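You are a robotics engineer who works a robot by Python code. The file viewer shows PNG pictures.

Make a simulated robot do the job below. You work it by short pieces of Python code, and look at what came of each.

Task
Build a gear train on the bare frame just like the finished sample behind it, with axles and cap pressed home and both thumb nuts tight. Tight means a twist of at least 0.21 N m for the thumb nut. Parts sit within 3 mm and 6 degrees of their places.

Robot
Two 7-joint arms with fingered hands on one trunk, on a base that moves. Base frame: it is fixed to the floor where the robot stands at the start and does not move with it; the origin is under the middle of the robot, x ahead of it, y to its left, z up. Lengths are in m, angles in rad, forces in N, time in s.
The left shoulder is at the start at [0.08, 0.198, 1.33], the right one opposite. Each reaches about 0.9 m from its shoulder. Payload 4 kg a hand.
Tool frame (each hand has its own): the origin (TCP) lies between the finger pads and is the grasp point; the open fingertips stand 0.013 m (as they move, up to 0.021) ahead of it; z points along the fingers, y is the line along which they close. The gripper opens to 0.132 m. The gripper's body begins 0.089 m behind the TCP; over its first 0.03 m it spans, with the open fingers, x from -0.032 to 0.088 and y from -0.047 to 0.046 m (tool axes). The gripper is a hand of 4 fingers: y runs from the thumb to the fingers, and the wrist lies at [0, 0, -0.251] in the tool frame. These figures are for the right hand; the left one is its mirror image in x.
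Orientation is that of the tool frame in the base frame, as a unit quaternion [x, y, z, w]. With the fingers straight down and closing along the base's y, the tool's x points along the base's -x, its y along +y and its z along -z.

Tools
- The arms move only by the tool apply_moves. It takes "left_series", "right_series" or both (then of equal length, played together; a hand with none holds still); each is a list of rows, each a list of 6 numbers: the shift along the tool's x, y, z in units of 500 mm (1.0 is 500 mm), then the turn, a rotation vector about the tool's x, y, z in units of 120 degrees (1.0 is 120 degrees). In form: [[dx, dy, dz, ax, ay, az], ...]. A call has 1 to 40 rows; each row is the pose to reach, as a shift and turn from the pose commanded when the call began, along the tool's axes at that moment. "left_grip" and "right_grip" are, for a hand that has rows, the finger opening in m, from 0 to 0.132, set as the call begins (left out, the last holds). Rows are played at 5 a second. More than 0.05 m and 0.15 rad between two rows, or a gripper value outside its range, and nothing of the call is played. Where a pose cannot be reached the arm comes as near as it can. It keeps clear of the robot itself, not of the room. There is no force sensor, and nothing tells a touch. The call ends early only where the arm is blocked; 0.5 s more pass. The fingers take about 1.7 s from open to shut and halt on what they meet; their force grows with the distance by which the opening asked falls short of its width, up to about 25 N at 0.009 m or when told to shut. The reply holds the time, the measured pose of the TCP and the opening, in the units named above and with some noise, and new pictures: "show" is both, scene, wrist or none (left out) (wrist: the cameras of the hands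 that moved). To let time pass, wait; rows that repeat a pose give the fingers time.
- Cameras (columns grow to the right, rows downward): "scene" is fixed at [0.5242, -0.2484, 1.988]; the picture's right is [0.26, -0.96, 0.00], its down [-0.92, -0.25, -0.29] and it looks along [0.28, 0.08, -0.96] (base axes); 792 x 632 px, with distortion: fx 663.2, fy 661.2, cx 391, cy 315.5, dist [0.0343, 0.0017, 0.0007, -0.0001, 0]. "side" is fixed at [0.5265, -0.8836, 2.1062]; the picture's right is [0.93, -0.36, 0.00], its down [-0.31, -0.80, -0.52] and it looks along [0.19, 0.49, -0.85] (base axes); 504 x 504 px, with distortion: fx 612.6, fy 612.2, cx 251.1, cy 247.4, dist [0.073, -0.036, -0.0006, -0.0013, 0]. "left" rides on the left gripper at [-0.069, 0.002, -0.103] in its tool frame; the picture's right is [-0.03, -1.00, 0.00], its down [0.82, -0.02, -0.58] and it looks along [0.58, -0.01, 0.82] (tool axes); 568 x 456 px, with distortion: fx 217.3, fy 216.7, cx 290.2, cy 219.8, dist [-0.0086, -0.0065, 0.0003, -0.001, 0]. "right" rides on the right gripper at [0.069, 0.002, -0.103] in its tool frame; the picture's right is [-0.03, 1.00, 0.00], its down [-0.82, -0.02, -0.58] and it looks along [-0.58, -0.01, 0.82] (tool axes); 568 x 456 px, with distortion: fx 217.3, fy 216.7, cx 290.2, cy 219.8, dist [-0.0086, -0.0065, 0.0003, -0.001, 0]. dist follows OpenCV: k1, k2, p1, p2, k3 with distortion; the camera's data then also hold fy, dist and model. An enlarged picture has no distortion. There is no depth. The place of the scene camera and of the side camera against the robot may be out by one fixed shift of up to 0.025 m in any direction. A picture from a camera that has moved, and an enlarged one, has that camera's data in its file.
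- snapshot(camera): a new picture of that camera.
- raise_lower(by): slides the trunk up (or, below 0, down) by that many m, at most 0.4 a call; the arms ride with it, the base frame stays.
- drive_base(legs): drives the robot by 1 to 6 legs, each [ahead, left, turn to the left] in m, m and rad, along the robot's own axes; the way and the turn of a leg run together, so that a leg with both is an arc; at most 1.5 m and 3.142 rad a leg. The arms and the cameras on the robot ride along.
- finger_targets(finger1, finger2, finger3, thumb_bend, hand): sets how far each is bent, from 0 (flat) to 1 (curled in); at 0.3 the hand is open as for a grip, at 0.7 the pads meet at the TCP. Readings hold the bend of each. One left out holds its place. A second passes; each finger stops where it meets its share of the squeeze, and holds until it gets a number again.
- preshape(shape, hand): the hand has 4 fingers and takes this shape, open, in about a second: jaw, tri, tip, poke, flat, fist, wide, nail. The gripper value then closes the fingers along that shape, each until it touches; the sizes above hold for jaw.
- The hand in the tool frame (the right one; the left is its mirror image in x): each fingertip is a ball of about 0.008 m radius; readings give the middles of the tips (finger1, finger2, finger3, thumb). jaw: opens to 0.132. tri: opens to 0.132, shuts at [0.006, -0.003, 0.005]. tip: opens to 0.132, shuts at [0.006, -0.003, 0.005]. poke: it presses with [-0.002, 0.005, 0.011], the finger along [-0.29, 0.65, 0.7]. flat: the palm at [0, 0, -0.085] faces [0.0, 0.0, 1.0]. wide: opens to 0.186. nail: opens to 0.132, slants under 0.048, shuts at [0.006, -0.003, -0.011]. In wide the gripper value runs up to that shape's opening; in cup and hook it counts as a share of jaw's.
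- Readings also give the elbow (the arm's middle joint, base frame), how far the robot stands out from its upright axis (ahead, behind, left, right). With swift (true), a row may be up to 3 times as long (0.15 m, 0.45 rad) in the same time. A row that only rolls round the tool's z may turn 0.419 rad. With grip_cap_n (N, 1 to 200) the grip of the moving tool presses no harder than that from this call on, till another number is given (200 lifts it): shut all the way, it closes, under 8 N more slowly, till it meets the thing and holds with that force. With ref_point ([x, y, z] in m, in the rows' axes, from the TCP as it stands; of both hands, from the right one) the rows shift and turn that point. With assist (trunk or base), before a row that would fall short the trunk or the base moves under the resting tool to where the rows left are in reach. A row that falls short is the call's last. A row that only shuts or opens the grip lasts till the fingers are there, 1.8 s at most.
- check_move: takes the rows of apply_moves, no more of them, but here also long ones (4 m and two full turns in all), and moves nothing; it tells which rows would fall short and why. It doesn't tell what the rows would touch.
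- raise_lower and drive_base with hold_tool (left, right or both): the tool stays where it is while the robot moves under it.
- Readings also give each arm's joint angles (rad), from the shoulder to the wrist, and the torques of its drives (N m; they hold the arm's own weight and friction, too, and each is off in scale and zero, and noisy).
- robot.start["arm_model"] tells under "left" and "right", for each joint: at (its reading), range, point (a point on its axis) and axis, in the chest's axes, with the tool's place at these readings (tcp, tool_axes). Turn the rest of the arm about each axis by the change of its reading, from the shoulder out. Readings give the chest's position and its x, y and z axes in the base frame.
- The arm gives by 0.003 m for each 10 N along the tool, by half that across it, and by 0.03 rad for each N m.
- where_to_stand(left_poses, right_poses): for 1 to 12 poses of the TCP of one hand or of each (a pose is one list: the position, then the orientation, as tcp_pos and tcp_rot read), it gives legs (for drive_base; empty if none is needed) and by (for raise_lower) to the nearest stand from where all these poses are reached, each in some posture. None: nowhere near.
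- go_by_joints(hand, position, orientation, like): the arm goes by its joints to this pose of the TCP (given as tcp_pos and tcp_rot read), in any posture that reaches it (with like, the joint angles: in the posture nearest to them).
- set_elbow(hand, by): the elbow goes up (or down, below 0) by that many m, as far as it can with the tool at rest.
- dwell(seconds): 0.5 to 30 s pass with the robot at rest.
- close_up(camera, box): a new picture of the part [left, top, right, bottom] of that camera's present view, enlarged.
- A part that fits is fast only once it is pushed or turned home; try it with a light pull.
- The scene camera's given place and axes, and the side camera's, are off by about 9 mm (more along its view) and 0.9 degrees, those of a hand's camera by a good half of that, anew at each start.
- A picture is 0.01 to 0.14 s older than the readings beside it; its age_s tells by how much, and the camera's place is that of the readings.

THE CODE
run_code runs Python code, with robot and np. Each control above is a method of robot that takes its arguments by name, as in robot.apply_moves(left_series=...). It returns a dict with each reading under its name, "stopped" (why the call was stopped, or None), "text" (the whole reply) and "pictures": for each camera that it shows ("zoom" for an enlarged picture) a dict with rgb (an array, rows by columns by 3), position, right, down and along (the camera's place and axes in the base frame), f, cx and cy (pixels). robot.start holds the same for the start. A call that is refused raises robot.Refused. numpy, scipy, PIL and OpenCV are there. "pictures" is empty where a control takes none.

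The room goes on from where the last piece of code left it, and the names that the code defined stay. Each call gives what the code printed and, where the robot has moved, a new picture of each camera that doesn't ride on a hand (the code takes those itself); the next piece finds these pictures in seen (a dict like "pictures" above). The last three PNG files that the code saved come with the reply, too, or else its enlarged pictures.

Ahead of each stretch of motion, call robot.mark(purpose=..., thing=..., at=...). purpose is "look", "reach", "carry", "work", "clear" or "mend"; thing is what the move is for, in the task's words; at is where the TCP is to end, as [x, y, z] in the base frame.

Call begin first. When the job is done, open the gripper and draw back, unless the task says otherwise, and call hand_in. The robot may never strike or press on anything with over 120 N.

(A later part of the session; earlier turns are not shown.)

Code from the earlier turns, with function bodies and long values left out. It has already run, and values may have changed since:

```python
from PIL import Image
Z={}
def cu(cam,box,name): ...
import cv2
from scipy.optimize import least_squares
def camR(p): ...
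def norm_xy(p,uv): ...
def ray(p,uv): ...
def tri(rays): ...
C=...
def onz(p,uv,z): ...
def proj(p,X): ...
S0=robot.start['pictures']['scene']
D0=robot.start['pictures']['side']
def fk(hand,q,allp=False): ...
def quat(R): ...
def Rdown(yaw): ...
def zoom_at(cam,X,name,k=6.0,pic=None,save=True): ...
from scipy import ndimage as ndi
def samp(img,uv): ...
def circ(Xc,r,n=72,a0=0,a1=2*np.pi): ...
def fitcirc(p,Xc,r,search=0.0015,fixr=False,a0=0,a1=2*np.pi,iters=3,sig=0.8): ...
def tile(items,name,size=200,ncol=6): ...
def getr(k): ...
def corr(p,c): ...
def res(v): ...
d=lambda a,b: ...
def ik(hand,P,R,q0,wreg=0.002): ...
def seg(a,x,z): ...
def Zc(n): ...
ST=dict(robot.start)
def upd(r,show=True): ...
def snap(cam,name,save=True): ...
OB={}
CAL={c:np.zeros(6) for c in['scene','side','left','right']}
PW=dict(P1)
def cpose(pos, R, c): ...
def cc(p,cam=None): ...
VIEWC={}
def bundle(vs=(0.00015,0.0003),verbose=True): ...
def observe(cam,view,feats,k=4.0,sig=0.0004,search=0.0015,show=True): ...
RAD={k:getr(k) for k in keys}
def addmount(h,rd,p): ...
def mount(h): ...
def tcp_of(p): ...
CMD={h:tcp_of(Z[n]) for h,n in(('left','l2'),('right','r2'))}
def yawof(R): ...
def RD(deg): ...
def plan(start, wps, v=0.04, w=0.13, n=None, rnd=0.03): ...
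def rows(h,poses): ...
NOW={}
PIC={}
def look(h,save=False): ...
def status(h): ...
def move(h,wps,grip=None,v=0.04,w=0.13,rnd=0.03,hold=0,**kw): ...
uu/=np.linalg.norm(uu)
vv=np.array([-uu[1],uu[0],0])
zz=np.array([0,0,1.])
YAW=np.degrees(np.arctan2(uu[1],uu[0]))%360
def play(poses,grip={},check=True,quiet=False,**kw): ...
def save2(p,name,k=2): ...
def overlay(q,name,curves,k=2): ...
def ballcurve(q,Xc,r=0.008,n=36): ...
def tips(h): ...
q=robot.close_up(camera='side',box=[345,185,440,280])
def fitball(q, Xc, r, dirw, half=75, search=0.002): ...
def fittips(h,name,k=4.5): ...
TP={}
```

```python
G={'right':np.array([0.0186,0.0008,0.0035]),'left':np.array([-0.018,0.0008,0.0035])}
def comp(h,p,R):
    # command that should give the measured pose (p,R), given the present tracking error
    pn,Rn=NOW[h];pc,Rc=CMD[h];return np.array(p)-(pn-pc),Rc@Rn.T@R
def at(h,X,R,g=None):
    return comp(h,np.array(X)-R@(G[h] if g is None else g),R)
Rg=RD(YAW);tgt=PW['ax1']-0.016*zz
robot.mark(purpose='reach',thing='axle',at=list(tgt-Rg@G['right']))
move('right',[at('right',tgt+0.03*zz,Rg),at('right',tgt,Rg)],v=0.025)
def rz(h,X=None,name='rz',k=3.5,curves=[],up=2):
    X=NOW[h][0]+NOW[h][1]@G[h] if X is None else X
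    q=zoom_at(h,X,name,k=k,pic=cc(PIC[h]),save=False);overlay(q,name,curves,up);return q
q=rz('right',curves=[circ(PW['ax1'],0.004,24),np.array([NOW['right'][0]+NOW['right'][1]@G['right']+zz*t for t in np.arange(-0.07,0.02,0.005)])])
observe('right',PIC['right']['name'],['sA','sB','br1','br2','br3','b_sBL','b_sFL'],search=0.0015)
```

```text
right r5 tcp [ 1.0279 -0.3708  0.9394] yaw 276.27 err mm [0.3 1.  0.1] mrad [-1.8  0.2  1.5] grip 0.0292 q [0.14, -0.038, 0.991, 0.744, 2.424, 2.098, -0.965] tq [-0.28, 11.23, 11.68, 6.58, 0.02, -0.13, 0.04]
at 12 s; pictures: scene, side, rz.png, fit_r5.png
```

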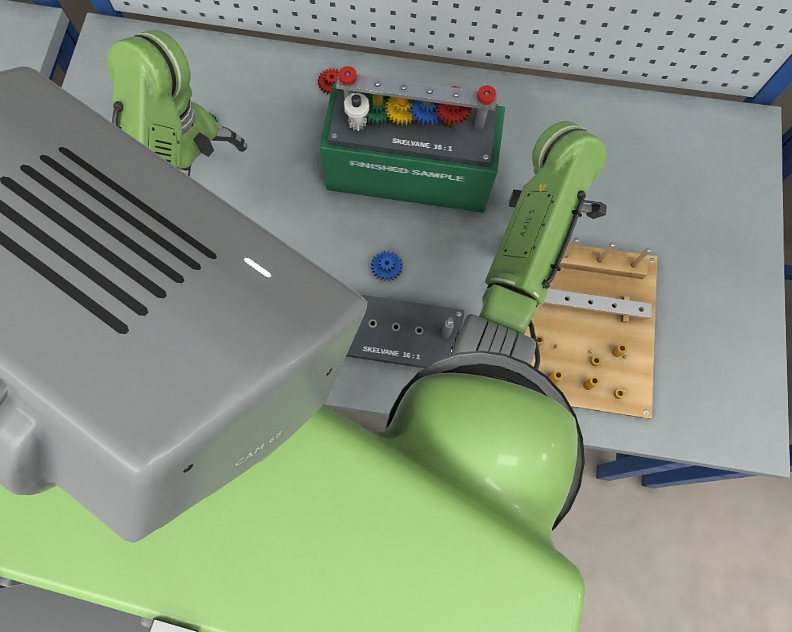

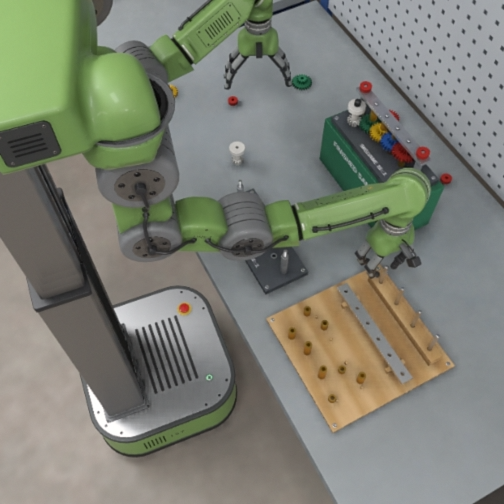

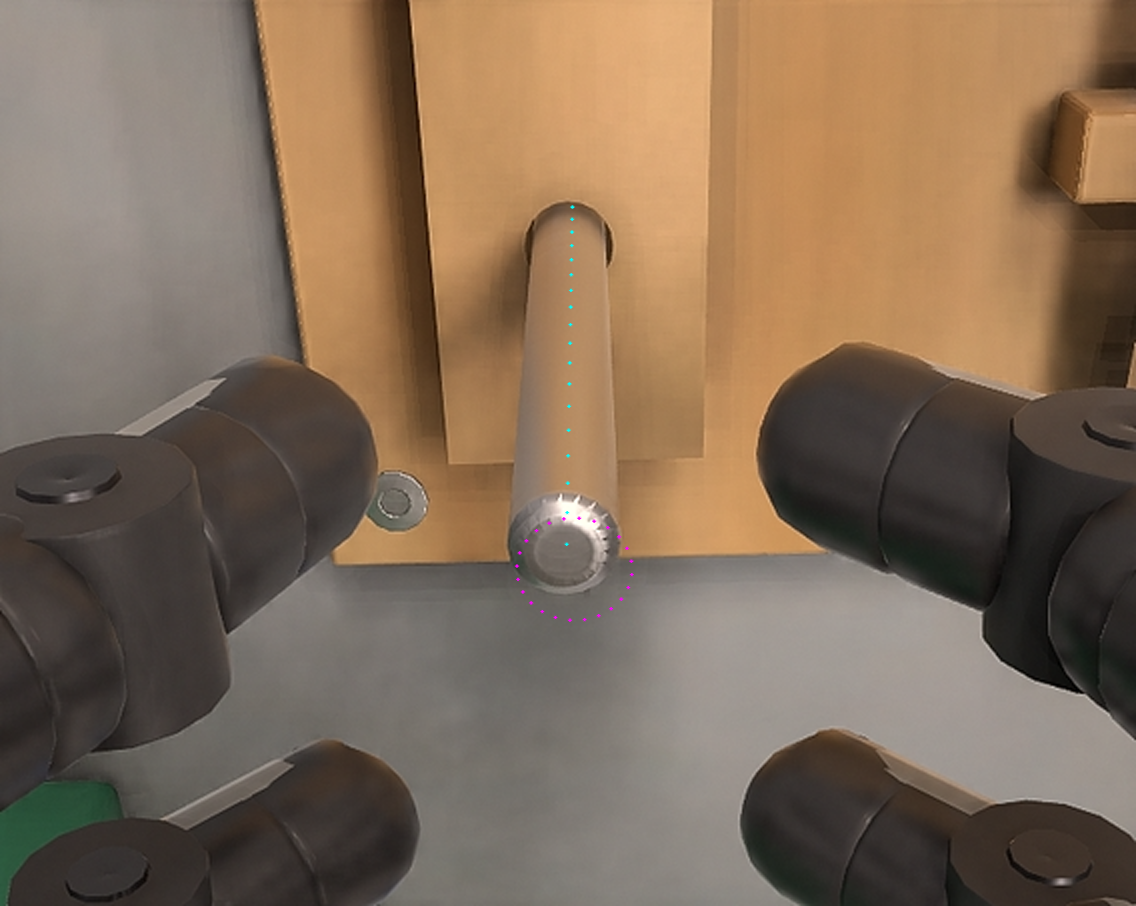

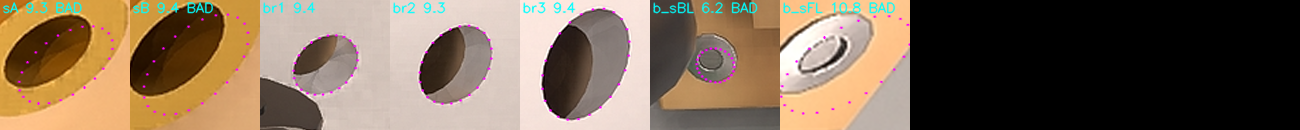

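```python
def coarse(qc,X,r,rng=0.004,a0=0,a1=2*np.pi):
    st=0.0002;n=int((rng+r+0.001)/st);g=np.arange(-n,n+1)*st;gx,gy=np.meshgrid(g,g,indexing='ij')
    P=np.stack([gx+X[0],gy+X[1],0*gx+X[2]],-1);I=samp(ndi.gaussian_filter(qc['rgb'].astype(float),(0.7,0.7,0)),proj(qc,P.reshape(-1,3)).reshape(len(g),len(g),2))
    I=np.log(I+25);I=ndi.gaussian_filter(I,(1,1,0));dx=np.gradient(I,axis=0);dy=np.gradient(I,axis=1);m=int(rng/st);S=np.zeros((2*m+1,2*m+1))
    for a in np.linspace(a0,a1,48,endpoint=False):
        i=n+int(round(r*np.cos(a)/st));j=n+int(round(r*np.sin(a)/st));sl=(slice(i-m,i+m+1),slice(j-m,j+m+1))
        S+=np.sqrt(np.linalg.norm(dx[sl]*np.cos(a)+dy[sl]*np.sin(a),axis=2))
    i,j=np.unravel_index(S.argmax(),S.shape);return np.array(X)+[(i-m)*st,(j-m)*st,0]
def cv_(p,view):
    q=dict(p);pos,R=cpose(np.array(p['position']),camR(p),CAL[p['cam']]+VIEWC.get(view,np.zeros(6)));q['position']=pos;q['right'],q['down'],q['along']=R.T;return q
def observe(cam,view,feats,k=4.0,sig=0.0004,rng=0.004,show=True):
    p0=Z[view];tiles=[];items=[];offs={}
    for f in feats:
        X=PW[f];u0=proj(cc(p0),X)[0]
        if not(8<u0[0]<560 and 8<u0[1]<448):continue
        q=None
        for t in tiles:
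            uv=proj(cc(t),circ(X,0.011,8))
            if uv.min()>0 and uv[:,0].max()<568 and uv[:,1].max()<450:q=t;break
        if q is None:q=zoom_at(cam,X,view+'_'+f,k=k,pic=cc(p0),save=False);tiles.append(q)
        qc=cc(q);Xf,rf,e=fitcirc(qc,coarse(qc,X,RAD[f],rng),RAD[f],search=0.0007);uv=proj(qc,Xf)[0]
        good=abs(rf-RAD[f])<0.00025 and e<0.1
        if good:OB[(f,cam,view)]=(np.array(q['position']),camR(q),norm_xy(q,uv),sig);offs[f]=Xf-X
        else:OB.pop((f,cam,view),None)
        items.append((q,uv,q['f']*0.011/((Xf-q['position'])@q['along']),[proj(qc,circ(Xf,rf,24))],f'{f} {rf*2000:.1f} {"" if good else "BAD"}'))
    if show and items:tile(items,'fit_'+view,size=130,ncol=min(10,len(items)))
    print({f:tuple((o[:2]*1000).round(1).tolist()) for f,o in offs.items()});return offs
observe('right','r5',['sA','sB','br1','br2','br3','b_sFL','blue'])
bundle(vs=(0.0006,0.002))
for v,c in VIEWC.items():print(v,(c*1000).round(2))
print(PIC['right']['position'],Z['r5_sA']['position'],Z['rz']['position'],Z['rz']['along'],PIC['right']['along'])
```

```text
{'sA': (2.5, -1.3), 'sB': (2.2, -0.9), 'br1': (1.5, -1.3), 'br2': (1.4, -1.0), 'br3': (1.3, -0.8), 'b_sFL': (3.2, -1.4), 'blue': (2.2, -4.3)}
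scene [ 0.3301 18.0323  4.5309  8.0203 13.0671 -1.9874] +- [1.05 1.37 3.16 0.9  0.83 1.71]
side [-0.2099 11.1086  0.4881  0.2141  1.1496  5.097 ] +- [1.64 1.74 3.32 0.61 1.13 1.57]
left [ 0.035   1.9217  3.3841 10.7108 -2.4858 -4.0445] +- [0.75 1.76 2.32 1.64 1.73 2.02]
right [ 1.6723  2.6199 -1.2602 -0.2075  0.2114  0.1606] +- [0.67 1.71 2.3  1.29 1.56 1.85]
rms 0.3242898534569742 worst [(('br1', 'side', 'd0'), array([ 0.1, -1.9])), (('b_sFL', 'scene', 's0'), array([ 1.4, -0.4])), (('b_sFL', 'right', 'r2'), array([-0.3, -1.4])), (('postR', 'side', 'd0'), array([-0.6,  1. ])), (('postR', 'scene', 's0'), array([-0.2, -0.8]))]
h1 [ 0.8215 -0.1083  0.8683] [0.5056 0.5141 2.8505] pitch 0.04102924352243215
l1 [ 0.   -0.    0.    0.03 -0.01 -0.01]
r1 [ 0.  0. -0.  0.  0.  0.]
l2 [-0.13  0.15 -0.08  0.47 -0.9  -0.58]
r2 [-0.04  0.14 -0.11  0.27  0.25 -0.6 ]
l4 [ 0.13 -0.11  0.16  0.72  0.62  0.13]
r3 [-0.17 -0.61  0.37  1.52 -1.35  0.3 ]
r5 [ 0.25  0.53 -0.29 -1.81  1.12  0.31]
[ 1.0342 -0.4394  1.0429] [ 1.0342 -0.4394  1.0429] [ 1.0342 -0.4394  1.0429] [-0.0505  0.5736 -0.8177] [-0.0505  0.5736 -0.8177]
at 12 s; pictures: fit_r5.png
```

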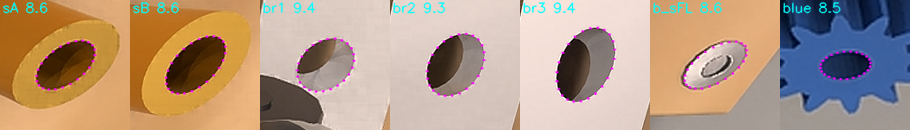

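```python
def true_tcp(h,view=None):
    view=view or PIC[h]['name'];p=Z[view];a=cc(p);b=cv_(p,view);P,R=tcp_of(p);D=camR(b)@camR(a).T
    return b['position']+D@(P-a['position']),D@R
q=Z['rz'];qv=cv_(q,'r5')
Xf,rf,e=fitcirc(qv,onz(qv,(282.7,275.7),0.952),0.0022,search=0.0005);print(Xf,rf,e)
rays=[ray(qv,proj(qv,Xf)[0])]+[ray(cc(Z[a]),(u,w)) for a,u,w in C['ax1']]
X,e=tri(rays[:1]*3+rays[1:]);print(X,np.array(e)*1000)
Xh=onz(qv,((569+0.5)/2-0.5,(245+0.5)/2-0.5),0.8603+0.02);print('holder hole if 20 mm high',Xh)
P,R=true_tcp('right');print(P,NOW['right'][0]);print('axle top in tool',R.T@(X-P),'hole',R.T@(Xh-P))
TP['r5']=fittips('right','tipsR')
```

```text
[ 1.0291 -0.3885  0.952 ] 0.002180391530816477 0.05604234944180583
[ 1.0292 -0.3888  0.9525] [0.0207 0.0207 0.0207 0.5973 0.6446]
holder hole if 20 mm high [ 1.0291 -0.3883  0.8803]
[ 1.0275 -0.3704  0.94  ] [ 1.0279 -0.3708  0.9394]
axle top in tool [ 0.0184  0.0004 -0.0125] hole [0.018  0.0002 0.0597]
0 tool [17.82 23.65  4.76] r 8.02 read [0.0179, 0.0225, 0.005]
1 tool [-19.57  23.73   4.89] r 8.11 read [-0.0186, 0.0228, 0.0058]
2 tool [-18.69 -22.62   3.85] r 8.01 read [-0.0179, -0.0229, 0.0044]
3 tool [ 17.7  -22.77   4.96] r 8.03 read [0.0178, -0.0232, 0.0049]
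at 12 s; pictures: tipsR.png
```

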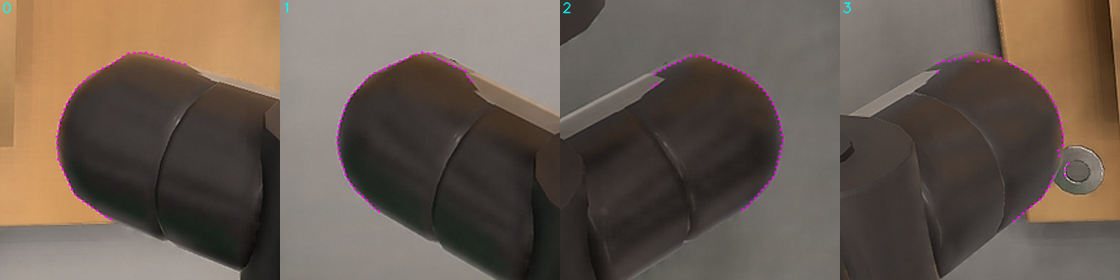

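```python
def fingerG(h,views):
    def f(v):
        r=[]
        for j,vw in enumerate(views):
            for i,(q,X,rr) in enumerate(TP[vw]):
                o,d=ray(cc(q),proj(q['fitcam'],X)[0]);P,R=tcp_of(q);sx=(1 if h=='right' else -1)*[1,-1,-1,1][i];sy=[1,1,-1,-1][i]
                T=P+R@(np.array([0.018*sx,sy*TW[vw],0.005])+v);r+=list(np.cross(T-o,d)*1000)
        return np.array(r)
    o=least_squares(f,np.zeros(3));return o.x,np.abs(o.fun).max()
for q,_,_ in TP['r5']:q['fitcam']=cc(q)
TW={'r5':0.0228};print(fingerG('right',['r5']))
def grip(h,g,**kw):
    return play({h:[CMD[h]]},{h:g},**kw)
grip('right',0.0);print(ST['right_fingertips'],ST['right_bend'])
q=rz('right')
```

```text
(array([ 0.0008,  0.0005, -0.0028]), np.float64(0.1900653559249038))
right r6 tcp [ 1.0273 -0.3708  0.9392] yaw 276.28 err mm [-0.3  1.  -0. ] mrad [-1.8  0.1  1.7] grip 0.0009 q [0.14, -0.04, 0.991, 0.745, 2.424, 2.098, -0.963] tq [-0.39, 11.8, 11.67, 6.56, 0.04, -0.14, 0.03]
[[0.0179, 0.011, 0.0063], [-0.0179, 0.0056, 0.0044], [-0.0177, -0.0059, 0.0043], [0.0176, -0.0096, 0.0056]] [0.68, 0.71, 0.71, 0.7]
at 14 s; pictures: scene, side, rz.png
```

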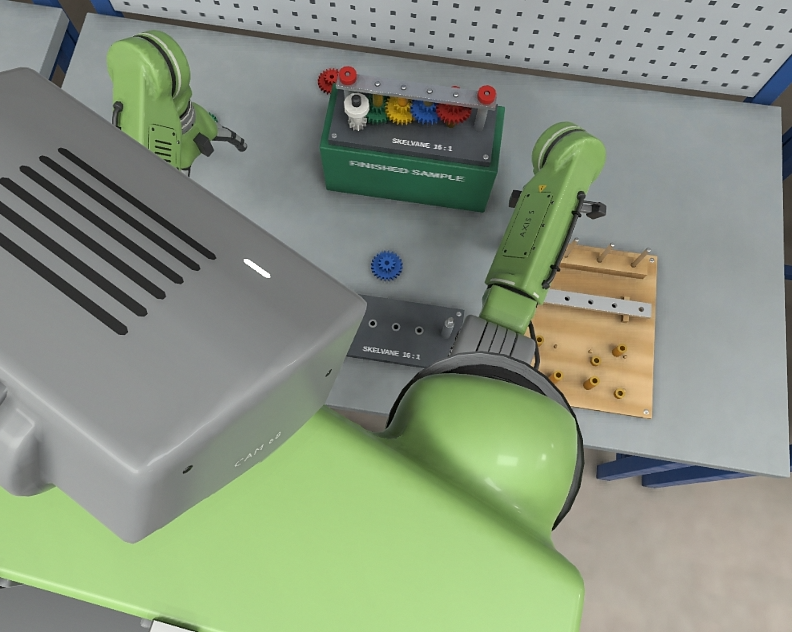

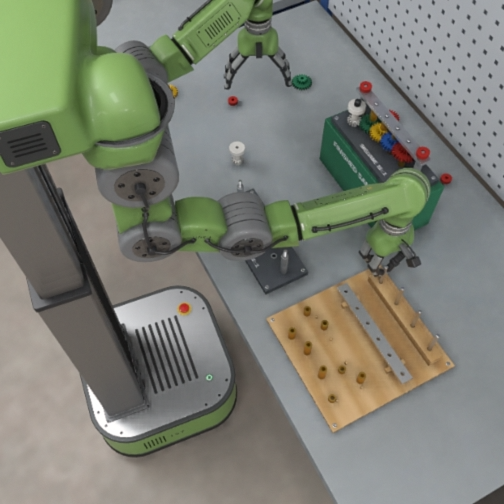

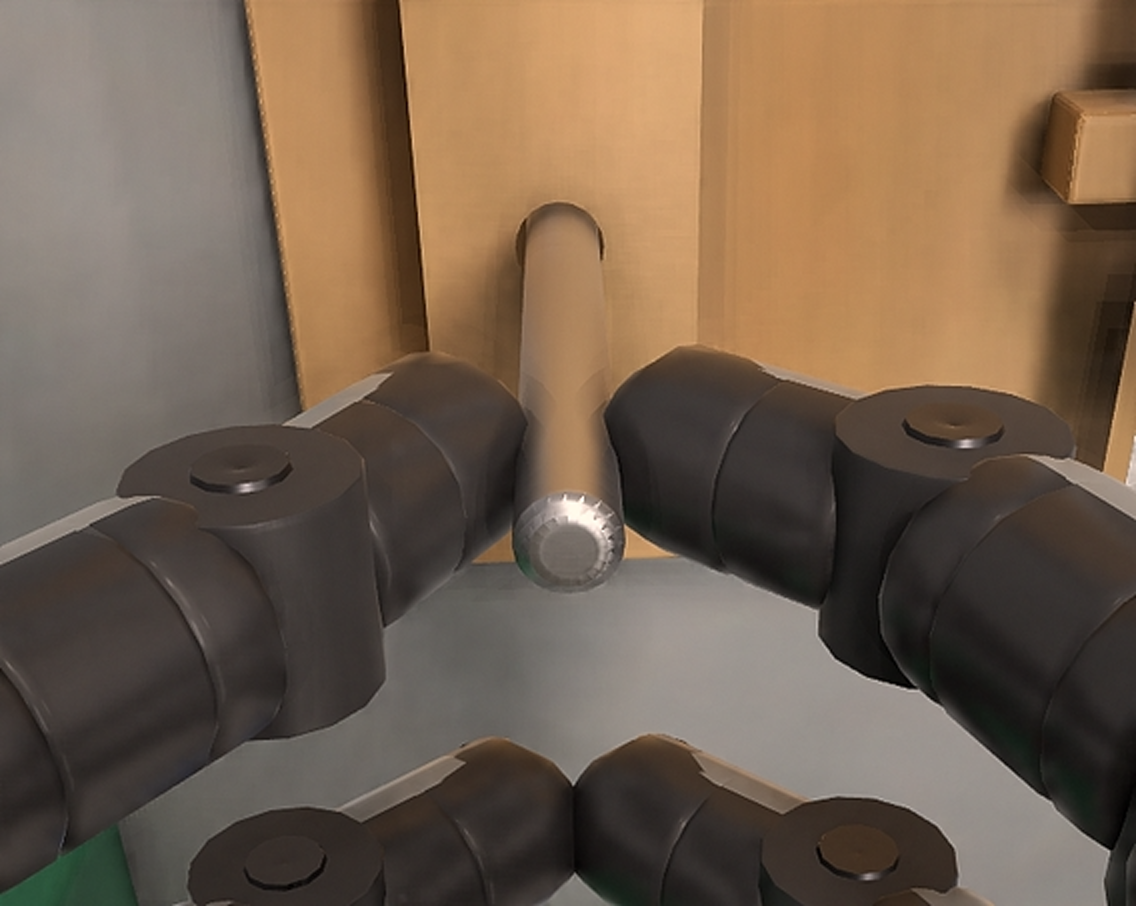

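```python
G['right']=np.array([0.0188,0.0005,0.0022])
def pinch(h):return NOW[h][0]+NOW[h][1]@G[h]
p0=pinch('right');print(p0)
tgt=np.r_[PW['h4'][:2],0.962]
robot.mark(purpose='carry',thing='axle',at=list(tgt-Rg@G['right']))
move('right',[at('right',p0+0.055*zz,Rg),at('right',np.r_[PW['h4'][:2]+0.02*vv[:2],0.99],Rg),at('right',tgt,Rg)],v=0.035,rnd=0.04)
save2(PIC['right'],'R')
observe('right',PIC['right']['name'],['h1','h2','h3','h4','f_sBR','f_sFR','f_sBL','f_sFL','blue','white'])
q=rz('right',X=np.r_[PW['h4'][:2],0.91],k=4,curves=[circ(PW['h4'],0.0075,24)])
```

```text
[ 1.0289 -0.3896  0.9371]
right r7 tcp [ 0.8342 -0.2116  0.9666] yaw 276.19 err mm [0.2 1.3 2.4] mrad [ 1.5 -0.5  0.3] grip 0.0003 q [-0.347, -0.831, 1.23, 1.44, 2.285, 2.327, -0.62] tq [-0.26, 3.43, 10.17, 6.58, -0.07, 0.01, -0.04]
{'h2': (-0.3, -0.4), 'h4': (-0.4, -0.6), 'f_sBR': (-0.4, -0.7), 'f_sFR': (-0.5, -0.6), 'f_sBL': (-0.1, 0.2), 'white': (0.2, 1.7)}
at 16 s; pictures: scene, side, R.png, fit_r7.png, rz.png
```

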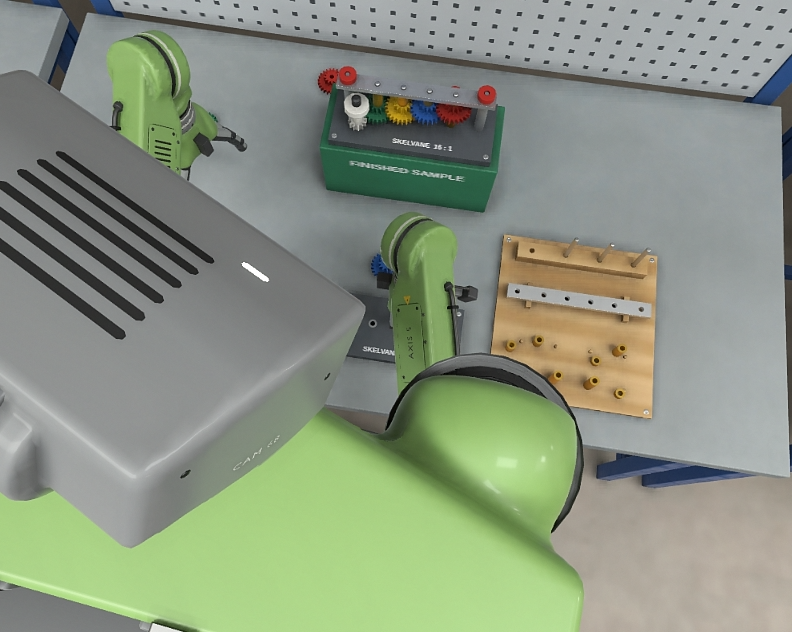

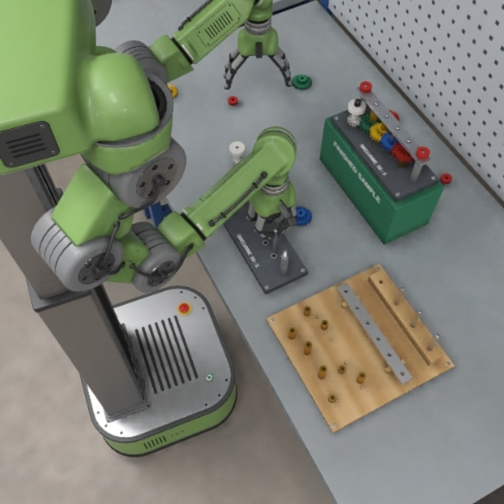

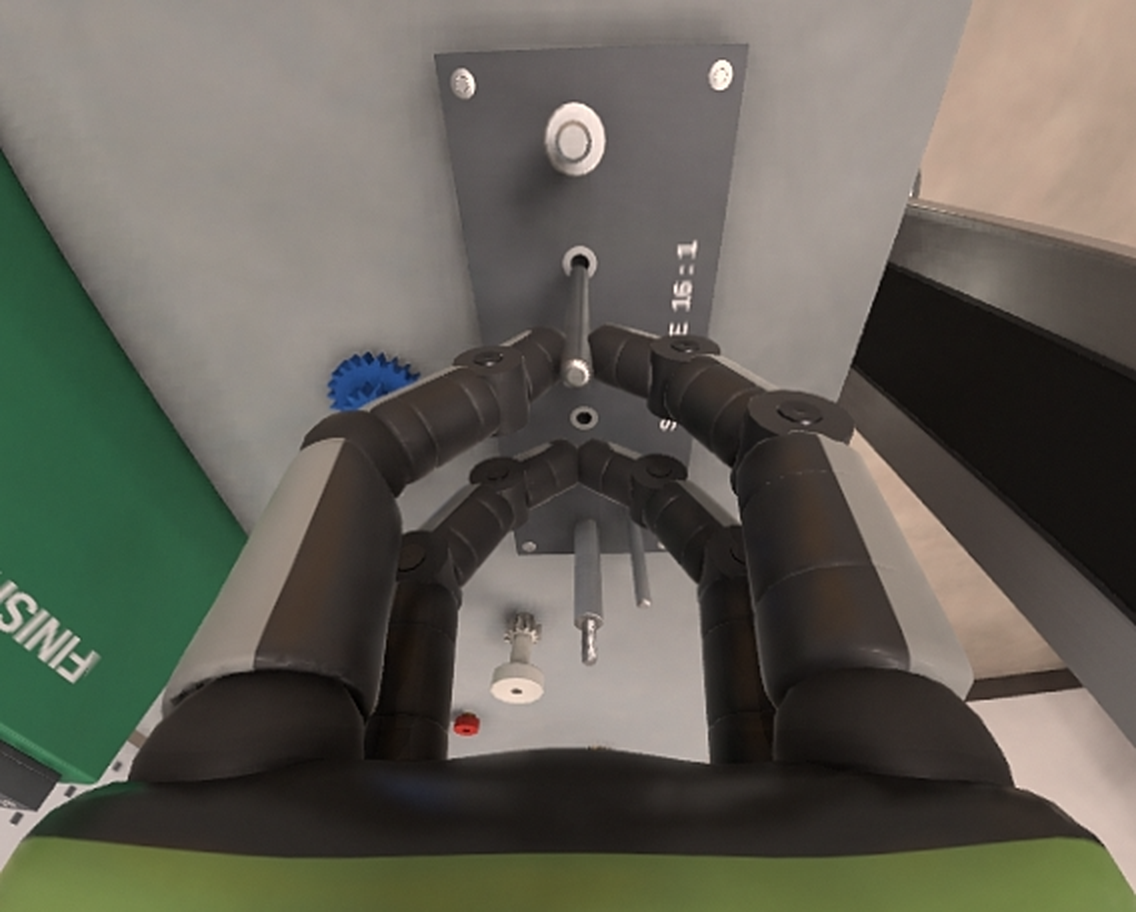

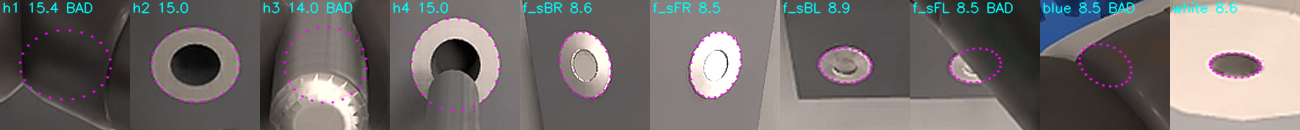

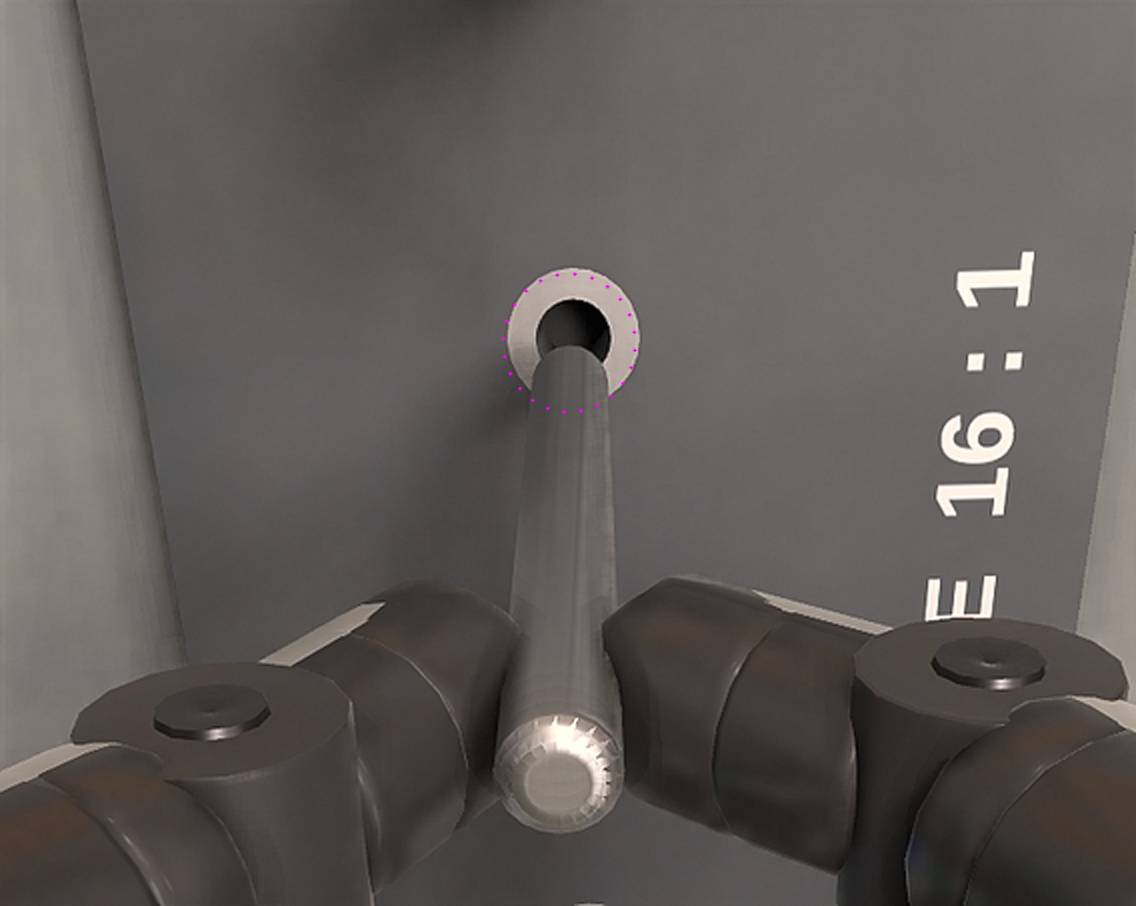

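```python
def pnp(h,view=None,vs=(0.0008,0.003)):
    view=view or PIC[h]['name'];L=[(k[0],b) for k,b in OB.items() if k[2]==view]
    def f(v):
        r=[]
        for k,(pos,R,n,sg) in L:
            pos,R=cpose(pos,R,CAL[h]+v);q=(PW[k]-pos)@R;r+=list((q[:2]/q[2]-n)/sg)
        return np.r_[r,v[:3]/vs[0],v[3:]/vs[1]]
    o=least_squares(f,np.zeros(6),x_scale=0.001,loss='soft_l1',f_scale=2);VIEWC[view]=o.x
    print('pnp',view,len(L),(o.x*1000).round(2),'res',np.abs(o.fun[:-6]).max().round(1) if L else None)
def locate(h,feats,show=False,**kw):
    observe(h,PIC[h]['name'],feats,show=show,**kw);pnp(h);P,R=true_tcp(h);NOW[h]=(P,R);print('true',P,'yaw %.2f'%yawof(R),'tilt',(R[:2,2]*1000).round(1))
def cylplane(qc,A,B,r,search=0.0015,n=40):
    # silhouette edges of a cylinder along A-B -> points on its axis' image
    img=ndi.gaussian_filter(qc['rgb'].astype(float),(0.7,0.7,0));o=qc['position'];A=np.array(A,float);B=np.array(B,float)
    for it in range(3):
        nn=np.cross(B-A,A-o);nn/=np.linalg.norm(nn);t=np.linspace(0,1,n);Cn=A+np.outer(t,B-A)
        s=np.linspace(-r-search-0.001,r+search+0.001,201);I=samp(img,proj(qc,(Cn[:,None]+s[None,:,None]*nn).reshape(-1,3)).reshape(n,201,2))
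        g=np.linalg.norm(np.gradient(np.log(I+25),axis=1),axis=2);g=np.sqrt(g);best=None
        os_=np.linspace(-search,search,25);gi=lambda x:ndi.map_coordinates(g,[np.arange(n),(x-s[0])/(s[1]-s[0])],order=1).sum()
        for a in os_:
            for b in os_:
                c=a+(b-a)*t;sc=gi(c+r)+gi(c-r)
                if best is None or sc>best[0]:best=(sc,a,b)
        A=A+best[1]*nn;B=B+best[2]*nn;search/=3
    nn=np.cross(B-A,A-o);nn/=np.linalg.norm(nn);return nn,o,A,B
def edges(qc,A,B,r,n=14):
    nn=np.cross(B-A,A-qc['position']);nn/=np.linalg.norm(nn);Cn=A+np.outer(np.linspace(0,1,n),B-A);return np.vstack([Cn+r*nn,Cn-r*nn])
def ov(qc,name,curves,k=2):
    im=cv2.resize(qc['rgb'],None,fx=k,fy=k,interpolation=cv2.INTER_CUBIC);cols=[(255,0,255),(0,255,255),(0,255,0),(255,128,0)]
    for i,c in enumerate(curves):
        for t in (proj(qc,c)+0.5)*k-0.5:
            if np.abs(t).max()<5000:cv2.circle(im,(int(round(t[0]*16)),int(round(t[1]*16))),18,cols[i%4],-1,cv2.LINE_AA,4)
    Image.fromarray(im).save(name+'.png')
def zv(h,X,k=4.0):
    if h in('scene','side'):return cc(zoom_at(h,X,'tmp',k=k,pic=cc({'scene':S0,'side':D0}[h]),save=False))
    return cv_(zoom_at(h,X,'tmp',k=k,pic=cc(PIC[h]),save=False),PIC[h]['name'])
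pnp('right');NOW['right']=true_tcp('right');pp=pinch('right');print(pp,PW['h4'])
look('left');locate('left',['nut1','white','f_sBL','f_sFL','h1','h2','h3','blue'])
A=pp-0.02*zz;B=pp-0.07*zz
for c,k in(('right',6),('side',6),('left',6)):
    qc=zv(c,pp-0.06*zz,k);nn,o,a,b=cylplane(qc,A,B,0.004,0.002);print(c,nn,(a-A)@nn*1000,(b-B)@nn*1000)
    ov(qc,'z_'+c,[edges(qc,a,b,0.004),circ(PW['h4'],0.0075,24),circ(pp-0.074*zz,0.004,16)])
```

```text
pnp r7 6 [-0.47  0.84  0.84  2.58  0.65 -1.24] res 0.8
[ 0.8361 -0.2294  0.964 ] [ 0.8353 -0.2306  0.8683]
{'nut1': (-0.3, 0.1), 'white': (-0.3, 0.0), 'f_sBL': (-0.4, -0.2), 'f_sFL': (-0.5, -0.2), 'h1': (-0.5, -0.3), 'h2': (-0.5, -0.5), 'blue': (-0.3, -0.3)}
pnp l8 7 [0.17 0.2  0.14 0.88 0.37 0.26] res 0.3
true [0.9494 0.1616 1.0305] yaw 251.87 tilt [ 2.6 -2.5]
right [ 0.9989  0.0473 -0.0059] -0.35183473809536553 -0.6481131007685522
side [ 0.8995 -0.437  -0.0067] 0.31478749259309735 -0.018518599861452063
left [-0.9615  0.2748  0.0074] -0.2962895374791962 0.07407350760787625
at 16 s; pictures: z_right.png, z_side.png, z_left.png
```

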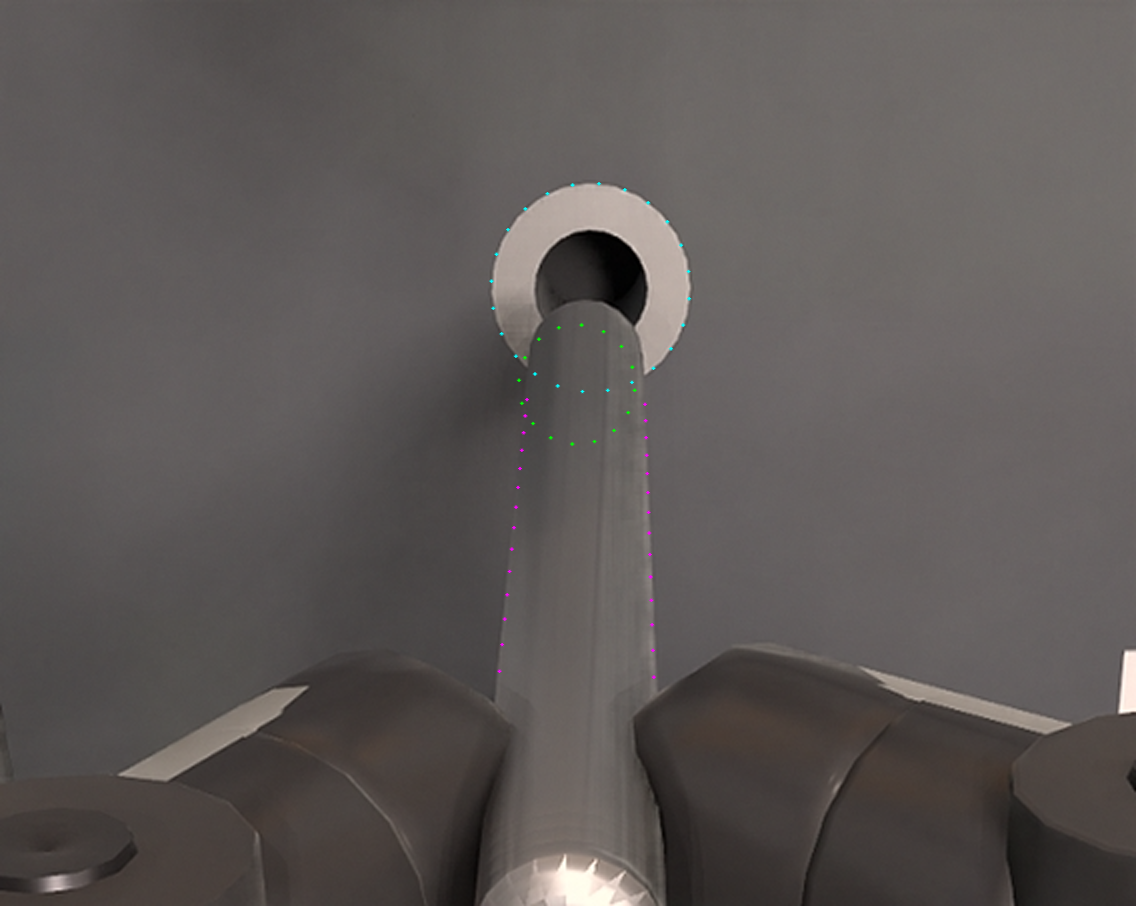

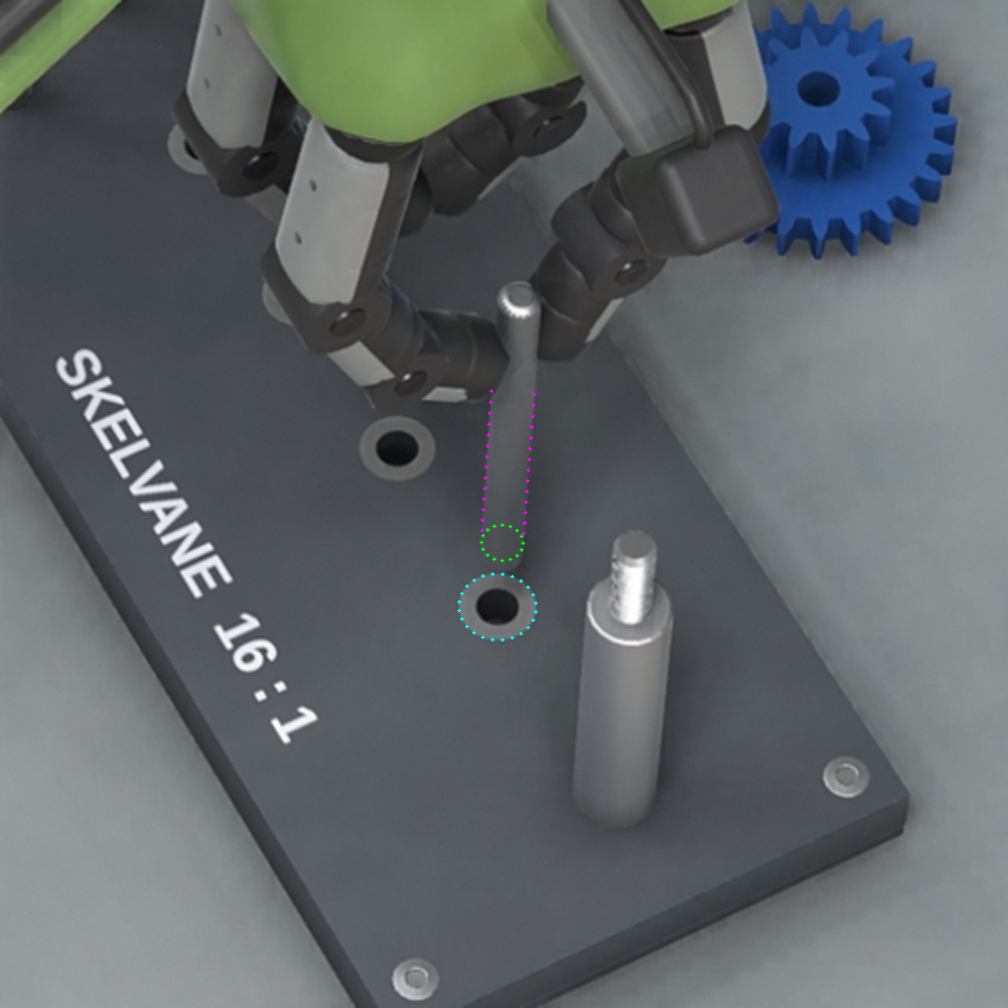

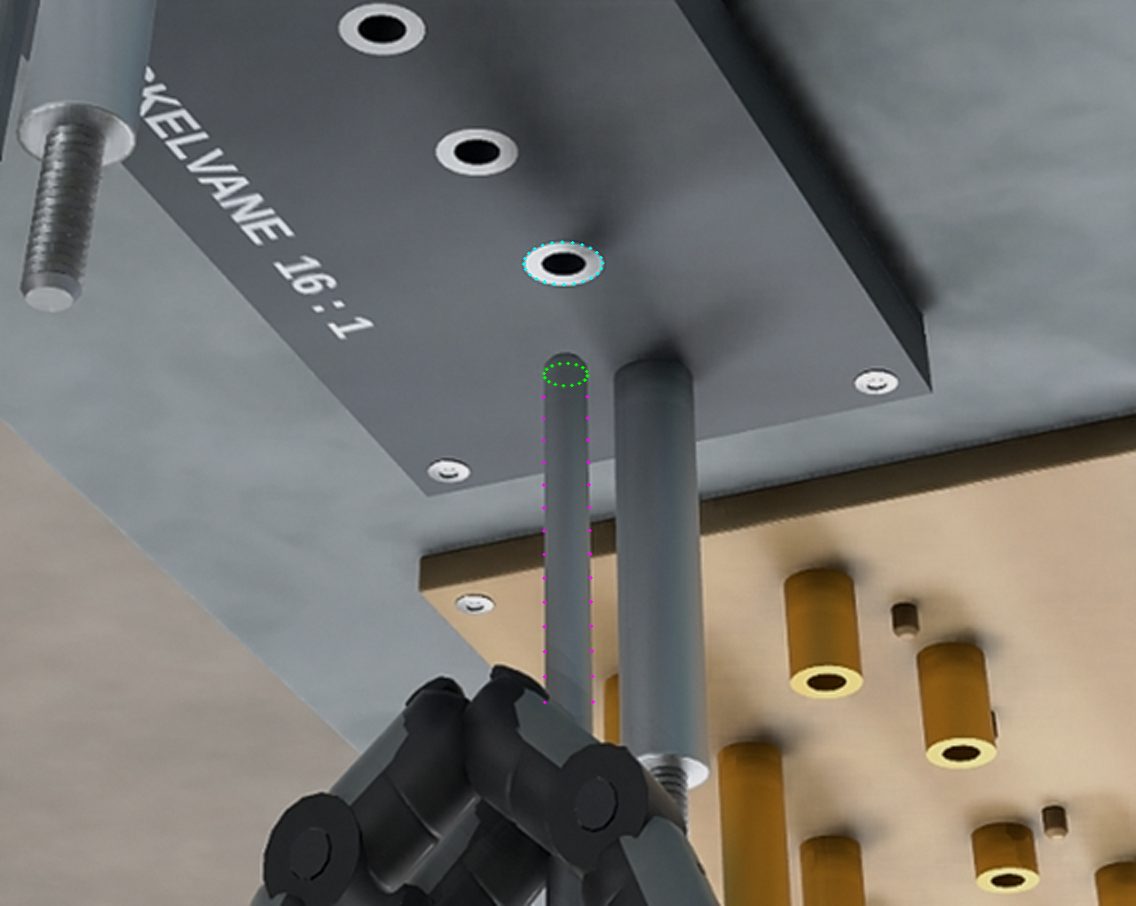

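```python
def rel(h,d,R=None):return (CMD[h][0]+np.array(d),CMD[h][1] if R is None else R@CMD[h][1])
def wrench(h,tq0,st=None):
    st=st or ST;P,R,pts,axs=fk(h,st[h+'_joint angles'],True);J=np.array([np.cross(a,P-p) for a,p in zip(axs,pts)])
    return np.linalg.lstsq(J,np.array(st[h+'_joint torques'])-tq0,rcond=None)[0]
tq0=np.array(ST['right_joint torques'])
e=PW['h4']-pp;e[2]=0
robot.mark(purpose='work',thing='axle',at=list(NOW['right'][0]+e-0.034*zz))
p0,R0=CMD['right']
ps=[(p0+d,R0) for d in [-0.008*zz,-0.015*zz,-0.019*zz,-0.022*zz+0.3*e,-0.025*zz+0.7*e,-0.028*zz+e,-0.031*zz+e,-0.034*zz+e]]
play({'right':ps});print('F',wrench('right',tq0))
def axtop(h,k):
    pp=pinch(h);qc=zv(h,pp+0.005*zz,4);X=onz(qc,proj(qc,pp+0.0155*zz)[0],pp[2]+0.0155);Xf,rf,e=fitcirc(qc,coarse(qc,X,0.0022,0.006),0.0022,search=0.0004)
    o,d=ray(qc,proj(qc,Xf)[0]);t=(PW[k]-o)[:2]@d[:2]/(d[:2]@d[:2]);T=o+t*d;print('top above plate mm',((T-PW[k])*1000).round(1),'pinch',((pp-PW[k])*1000).round(1));ov(qc,'z_right',[circ(Xf,rf,16),circ(PW[k],0.0075,24)])
locate('right',['h2','h4','f_sBR','f_sFR','f_sBL','white']);axtop('right','h4')
qc=zv('side',PW['h4']+0.05*zz,6);ov(qc,'z_side',[circ(PW['h4']+0.080*zz,0.0022,12)])
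```

```text
right r9 tcp [ 0.834  -0.2114  0.9347] yaw 276.29 err mm [0.8 2.7 4.5] mrad [-2.9 -2.7  1.9] grip 0.0008 q [-0.346, -0.78, 1.117, 1.436, 2.358, 2.211, -0.546] tq [-0.7, 0.83, 6.48, 4.4, -0.42, -0.06, 0.02]
F [-0.762  -0.2479 -7.8141]
{'h4': (0.0, -0.7), 'f_sBR': (0.2, -0.8), 'f_sFR': (-0.1, -0.8), 'f_sBL': (0.2, -0.4), 'white': (0.2, -0.2)}
pnp r9 5 [-0.08  0.27  0.76 -0.8   0.35 -0.23] res 0.4
true [ 0.834  -0.2106  0.9343] yaw 276.31 tilt [ 2.6 -0.4]
top above plate mm [-0.1 -0.  79.6] pinch [ 0.3  1.2 63.8]
at 18 s; pictures: scene, side, z_right.png, z_side.png
```

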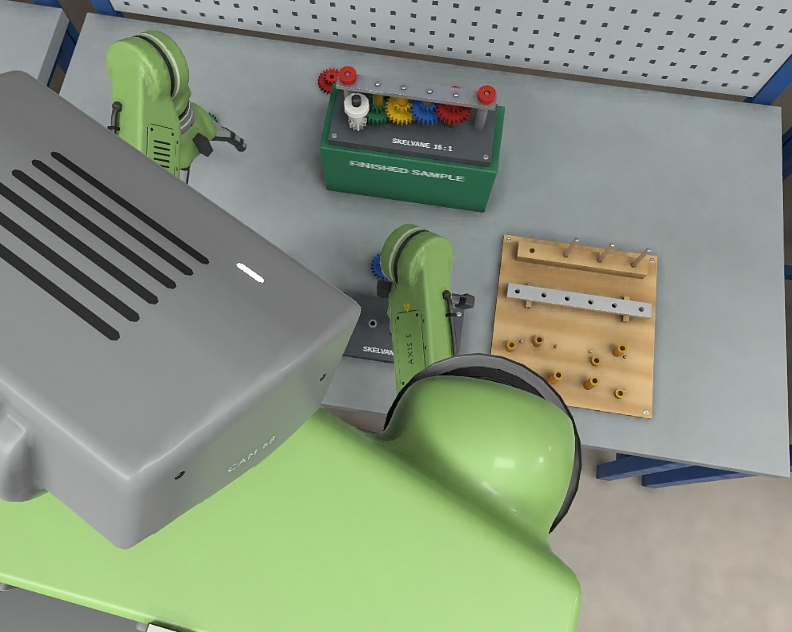

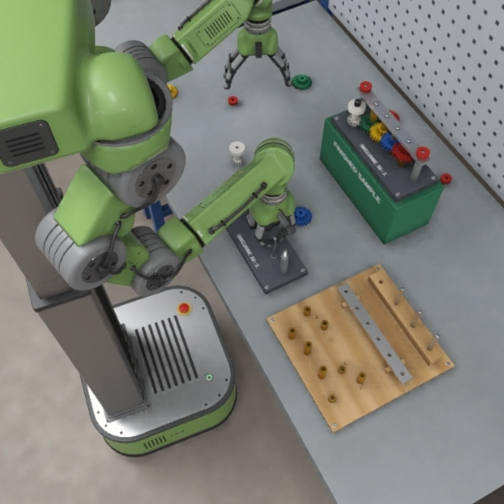

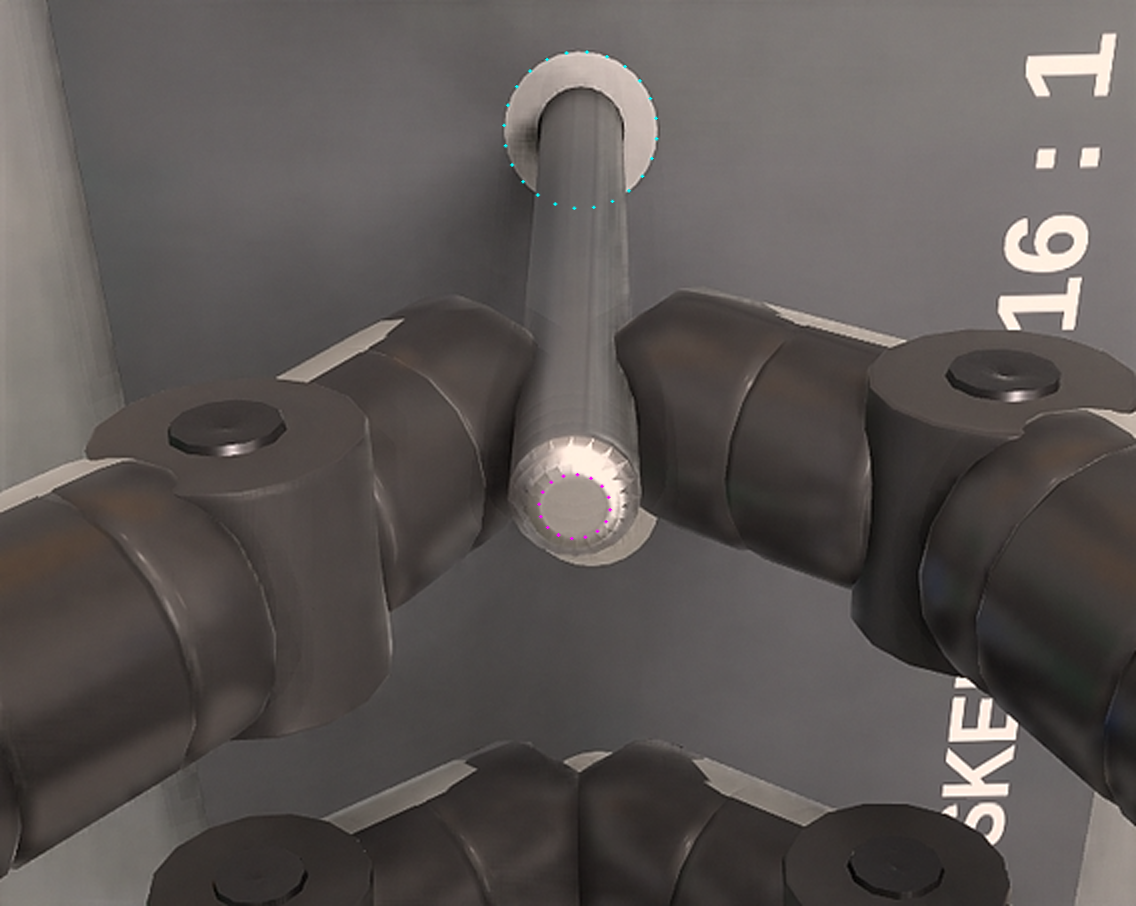

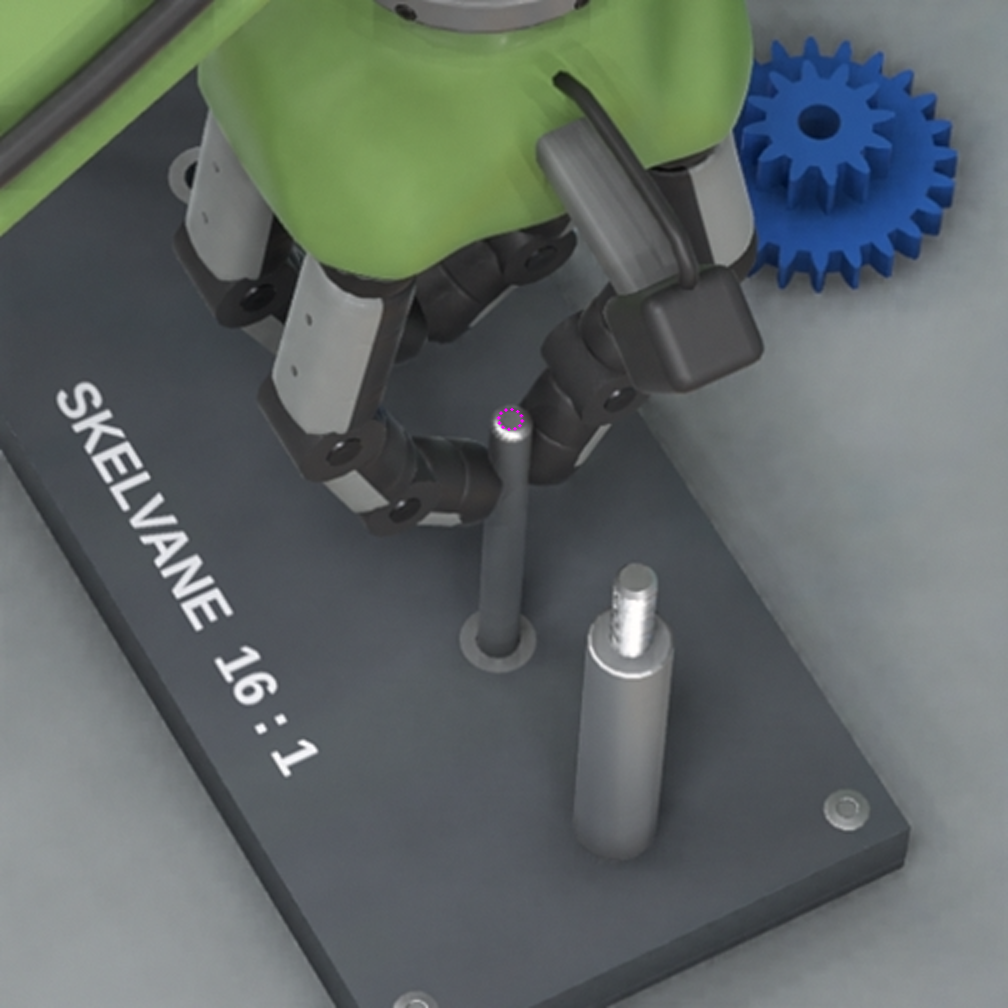

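```python
items=[]
PS=PW['S_sFL']-PW['f_sFL'];print('sample offset',PS,PW['S_sFR']-PW['f_sFR'])
for i in range(1,5):
    ax=PW['h%d'%i]+PS
    for n in ['s_SL' if i<3 else 's_SR','d_SL' if i<3 else 'd_SR']:
        qc=cc(Z[n]);X=ax+0.080*zz
        items.append((qc,proj(qc,X)[0],qc['f']*0.008/np.linalg.norm(X-qc['position']),[proj(qc,circ(X,0.0022,12))],f'{i} {n}'))
for n,X in [('s_SL',PW['S_cap']),('d_SL',PW['S_cap'])]:
    qc=cc(Z[n]);items.append((qc,proj(qc,X)[0],qc['f']*0.016/np.linalg.norm(X-qc['position']),[proj(qc,circ(X,0.004,12))],n))
qc=zv('side',PW['h4']+0.05*zz,6);X=PW['h4']+0.080*zz;items.append((qc,proj(qc,X)[0],qc['f']*0.008/np.linalg.norm(X-qc['position']),[proj(qc,circ(X,0.0022,12))],'mine'))
tile(items,'t',size=260,ncol=4)
# model overlay on the sample
cur=[]
for i,zb in enumerate([0.010,0.020,0.030,0.040]):
    ax=PW['h%d'%(i+1)]+PS;cur.append(np.vstack([circ(ax+(zb+0.009)*zz,0.0293,60,np.pi/2,3*np.pi/2+0.4),circ(ax+(zb+0.02)*zz,0.0157,30,np.pi/2,3*np.pi/2+0.4)]))
ov(cc(Z['s_SL']),'S1',cur);ov(cc(Z['s_SR']),'S2',cur)
```

```text
sample offset [0.3179 0.0356 0.1506] [0.3178 0.0357 0.1506]
at 18 s; pictures: t.png, S1.png, S2.png
```

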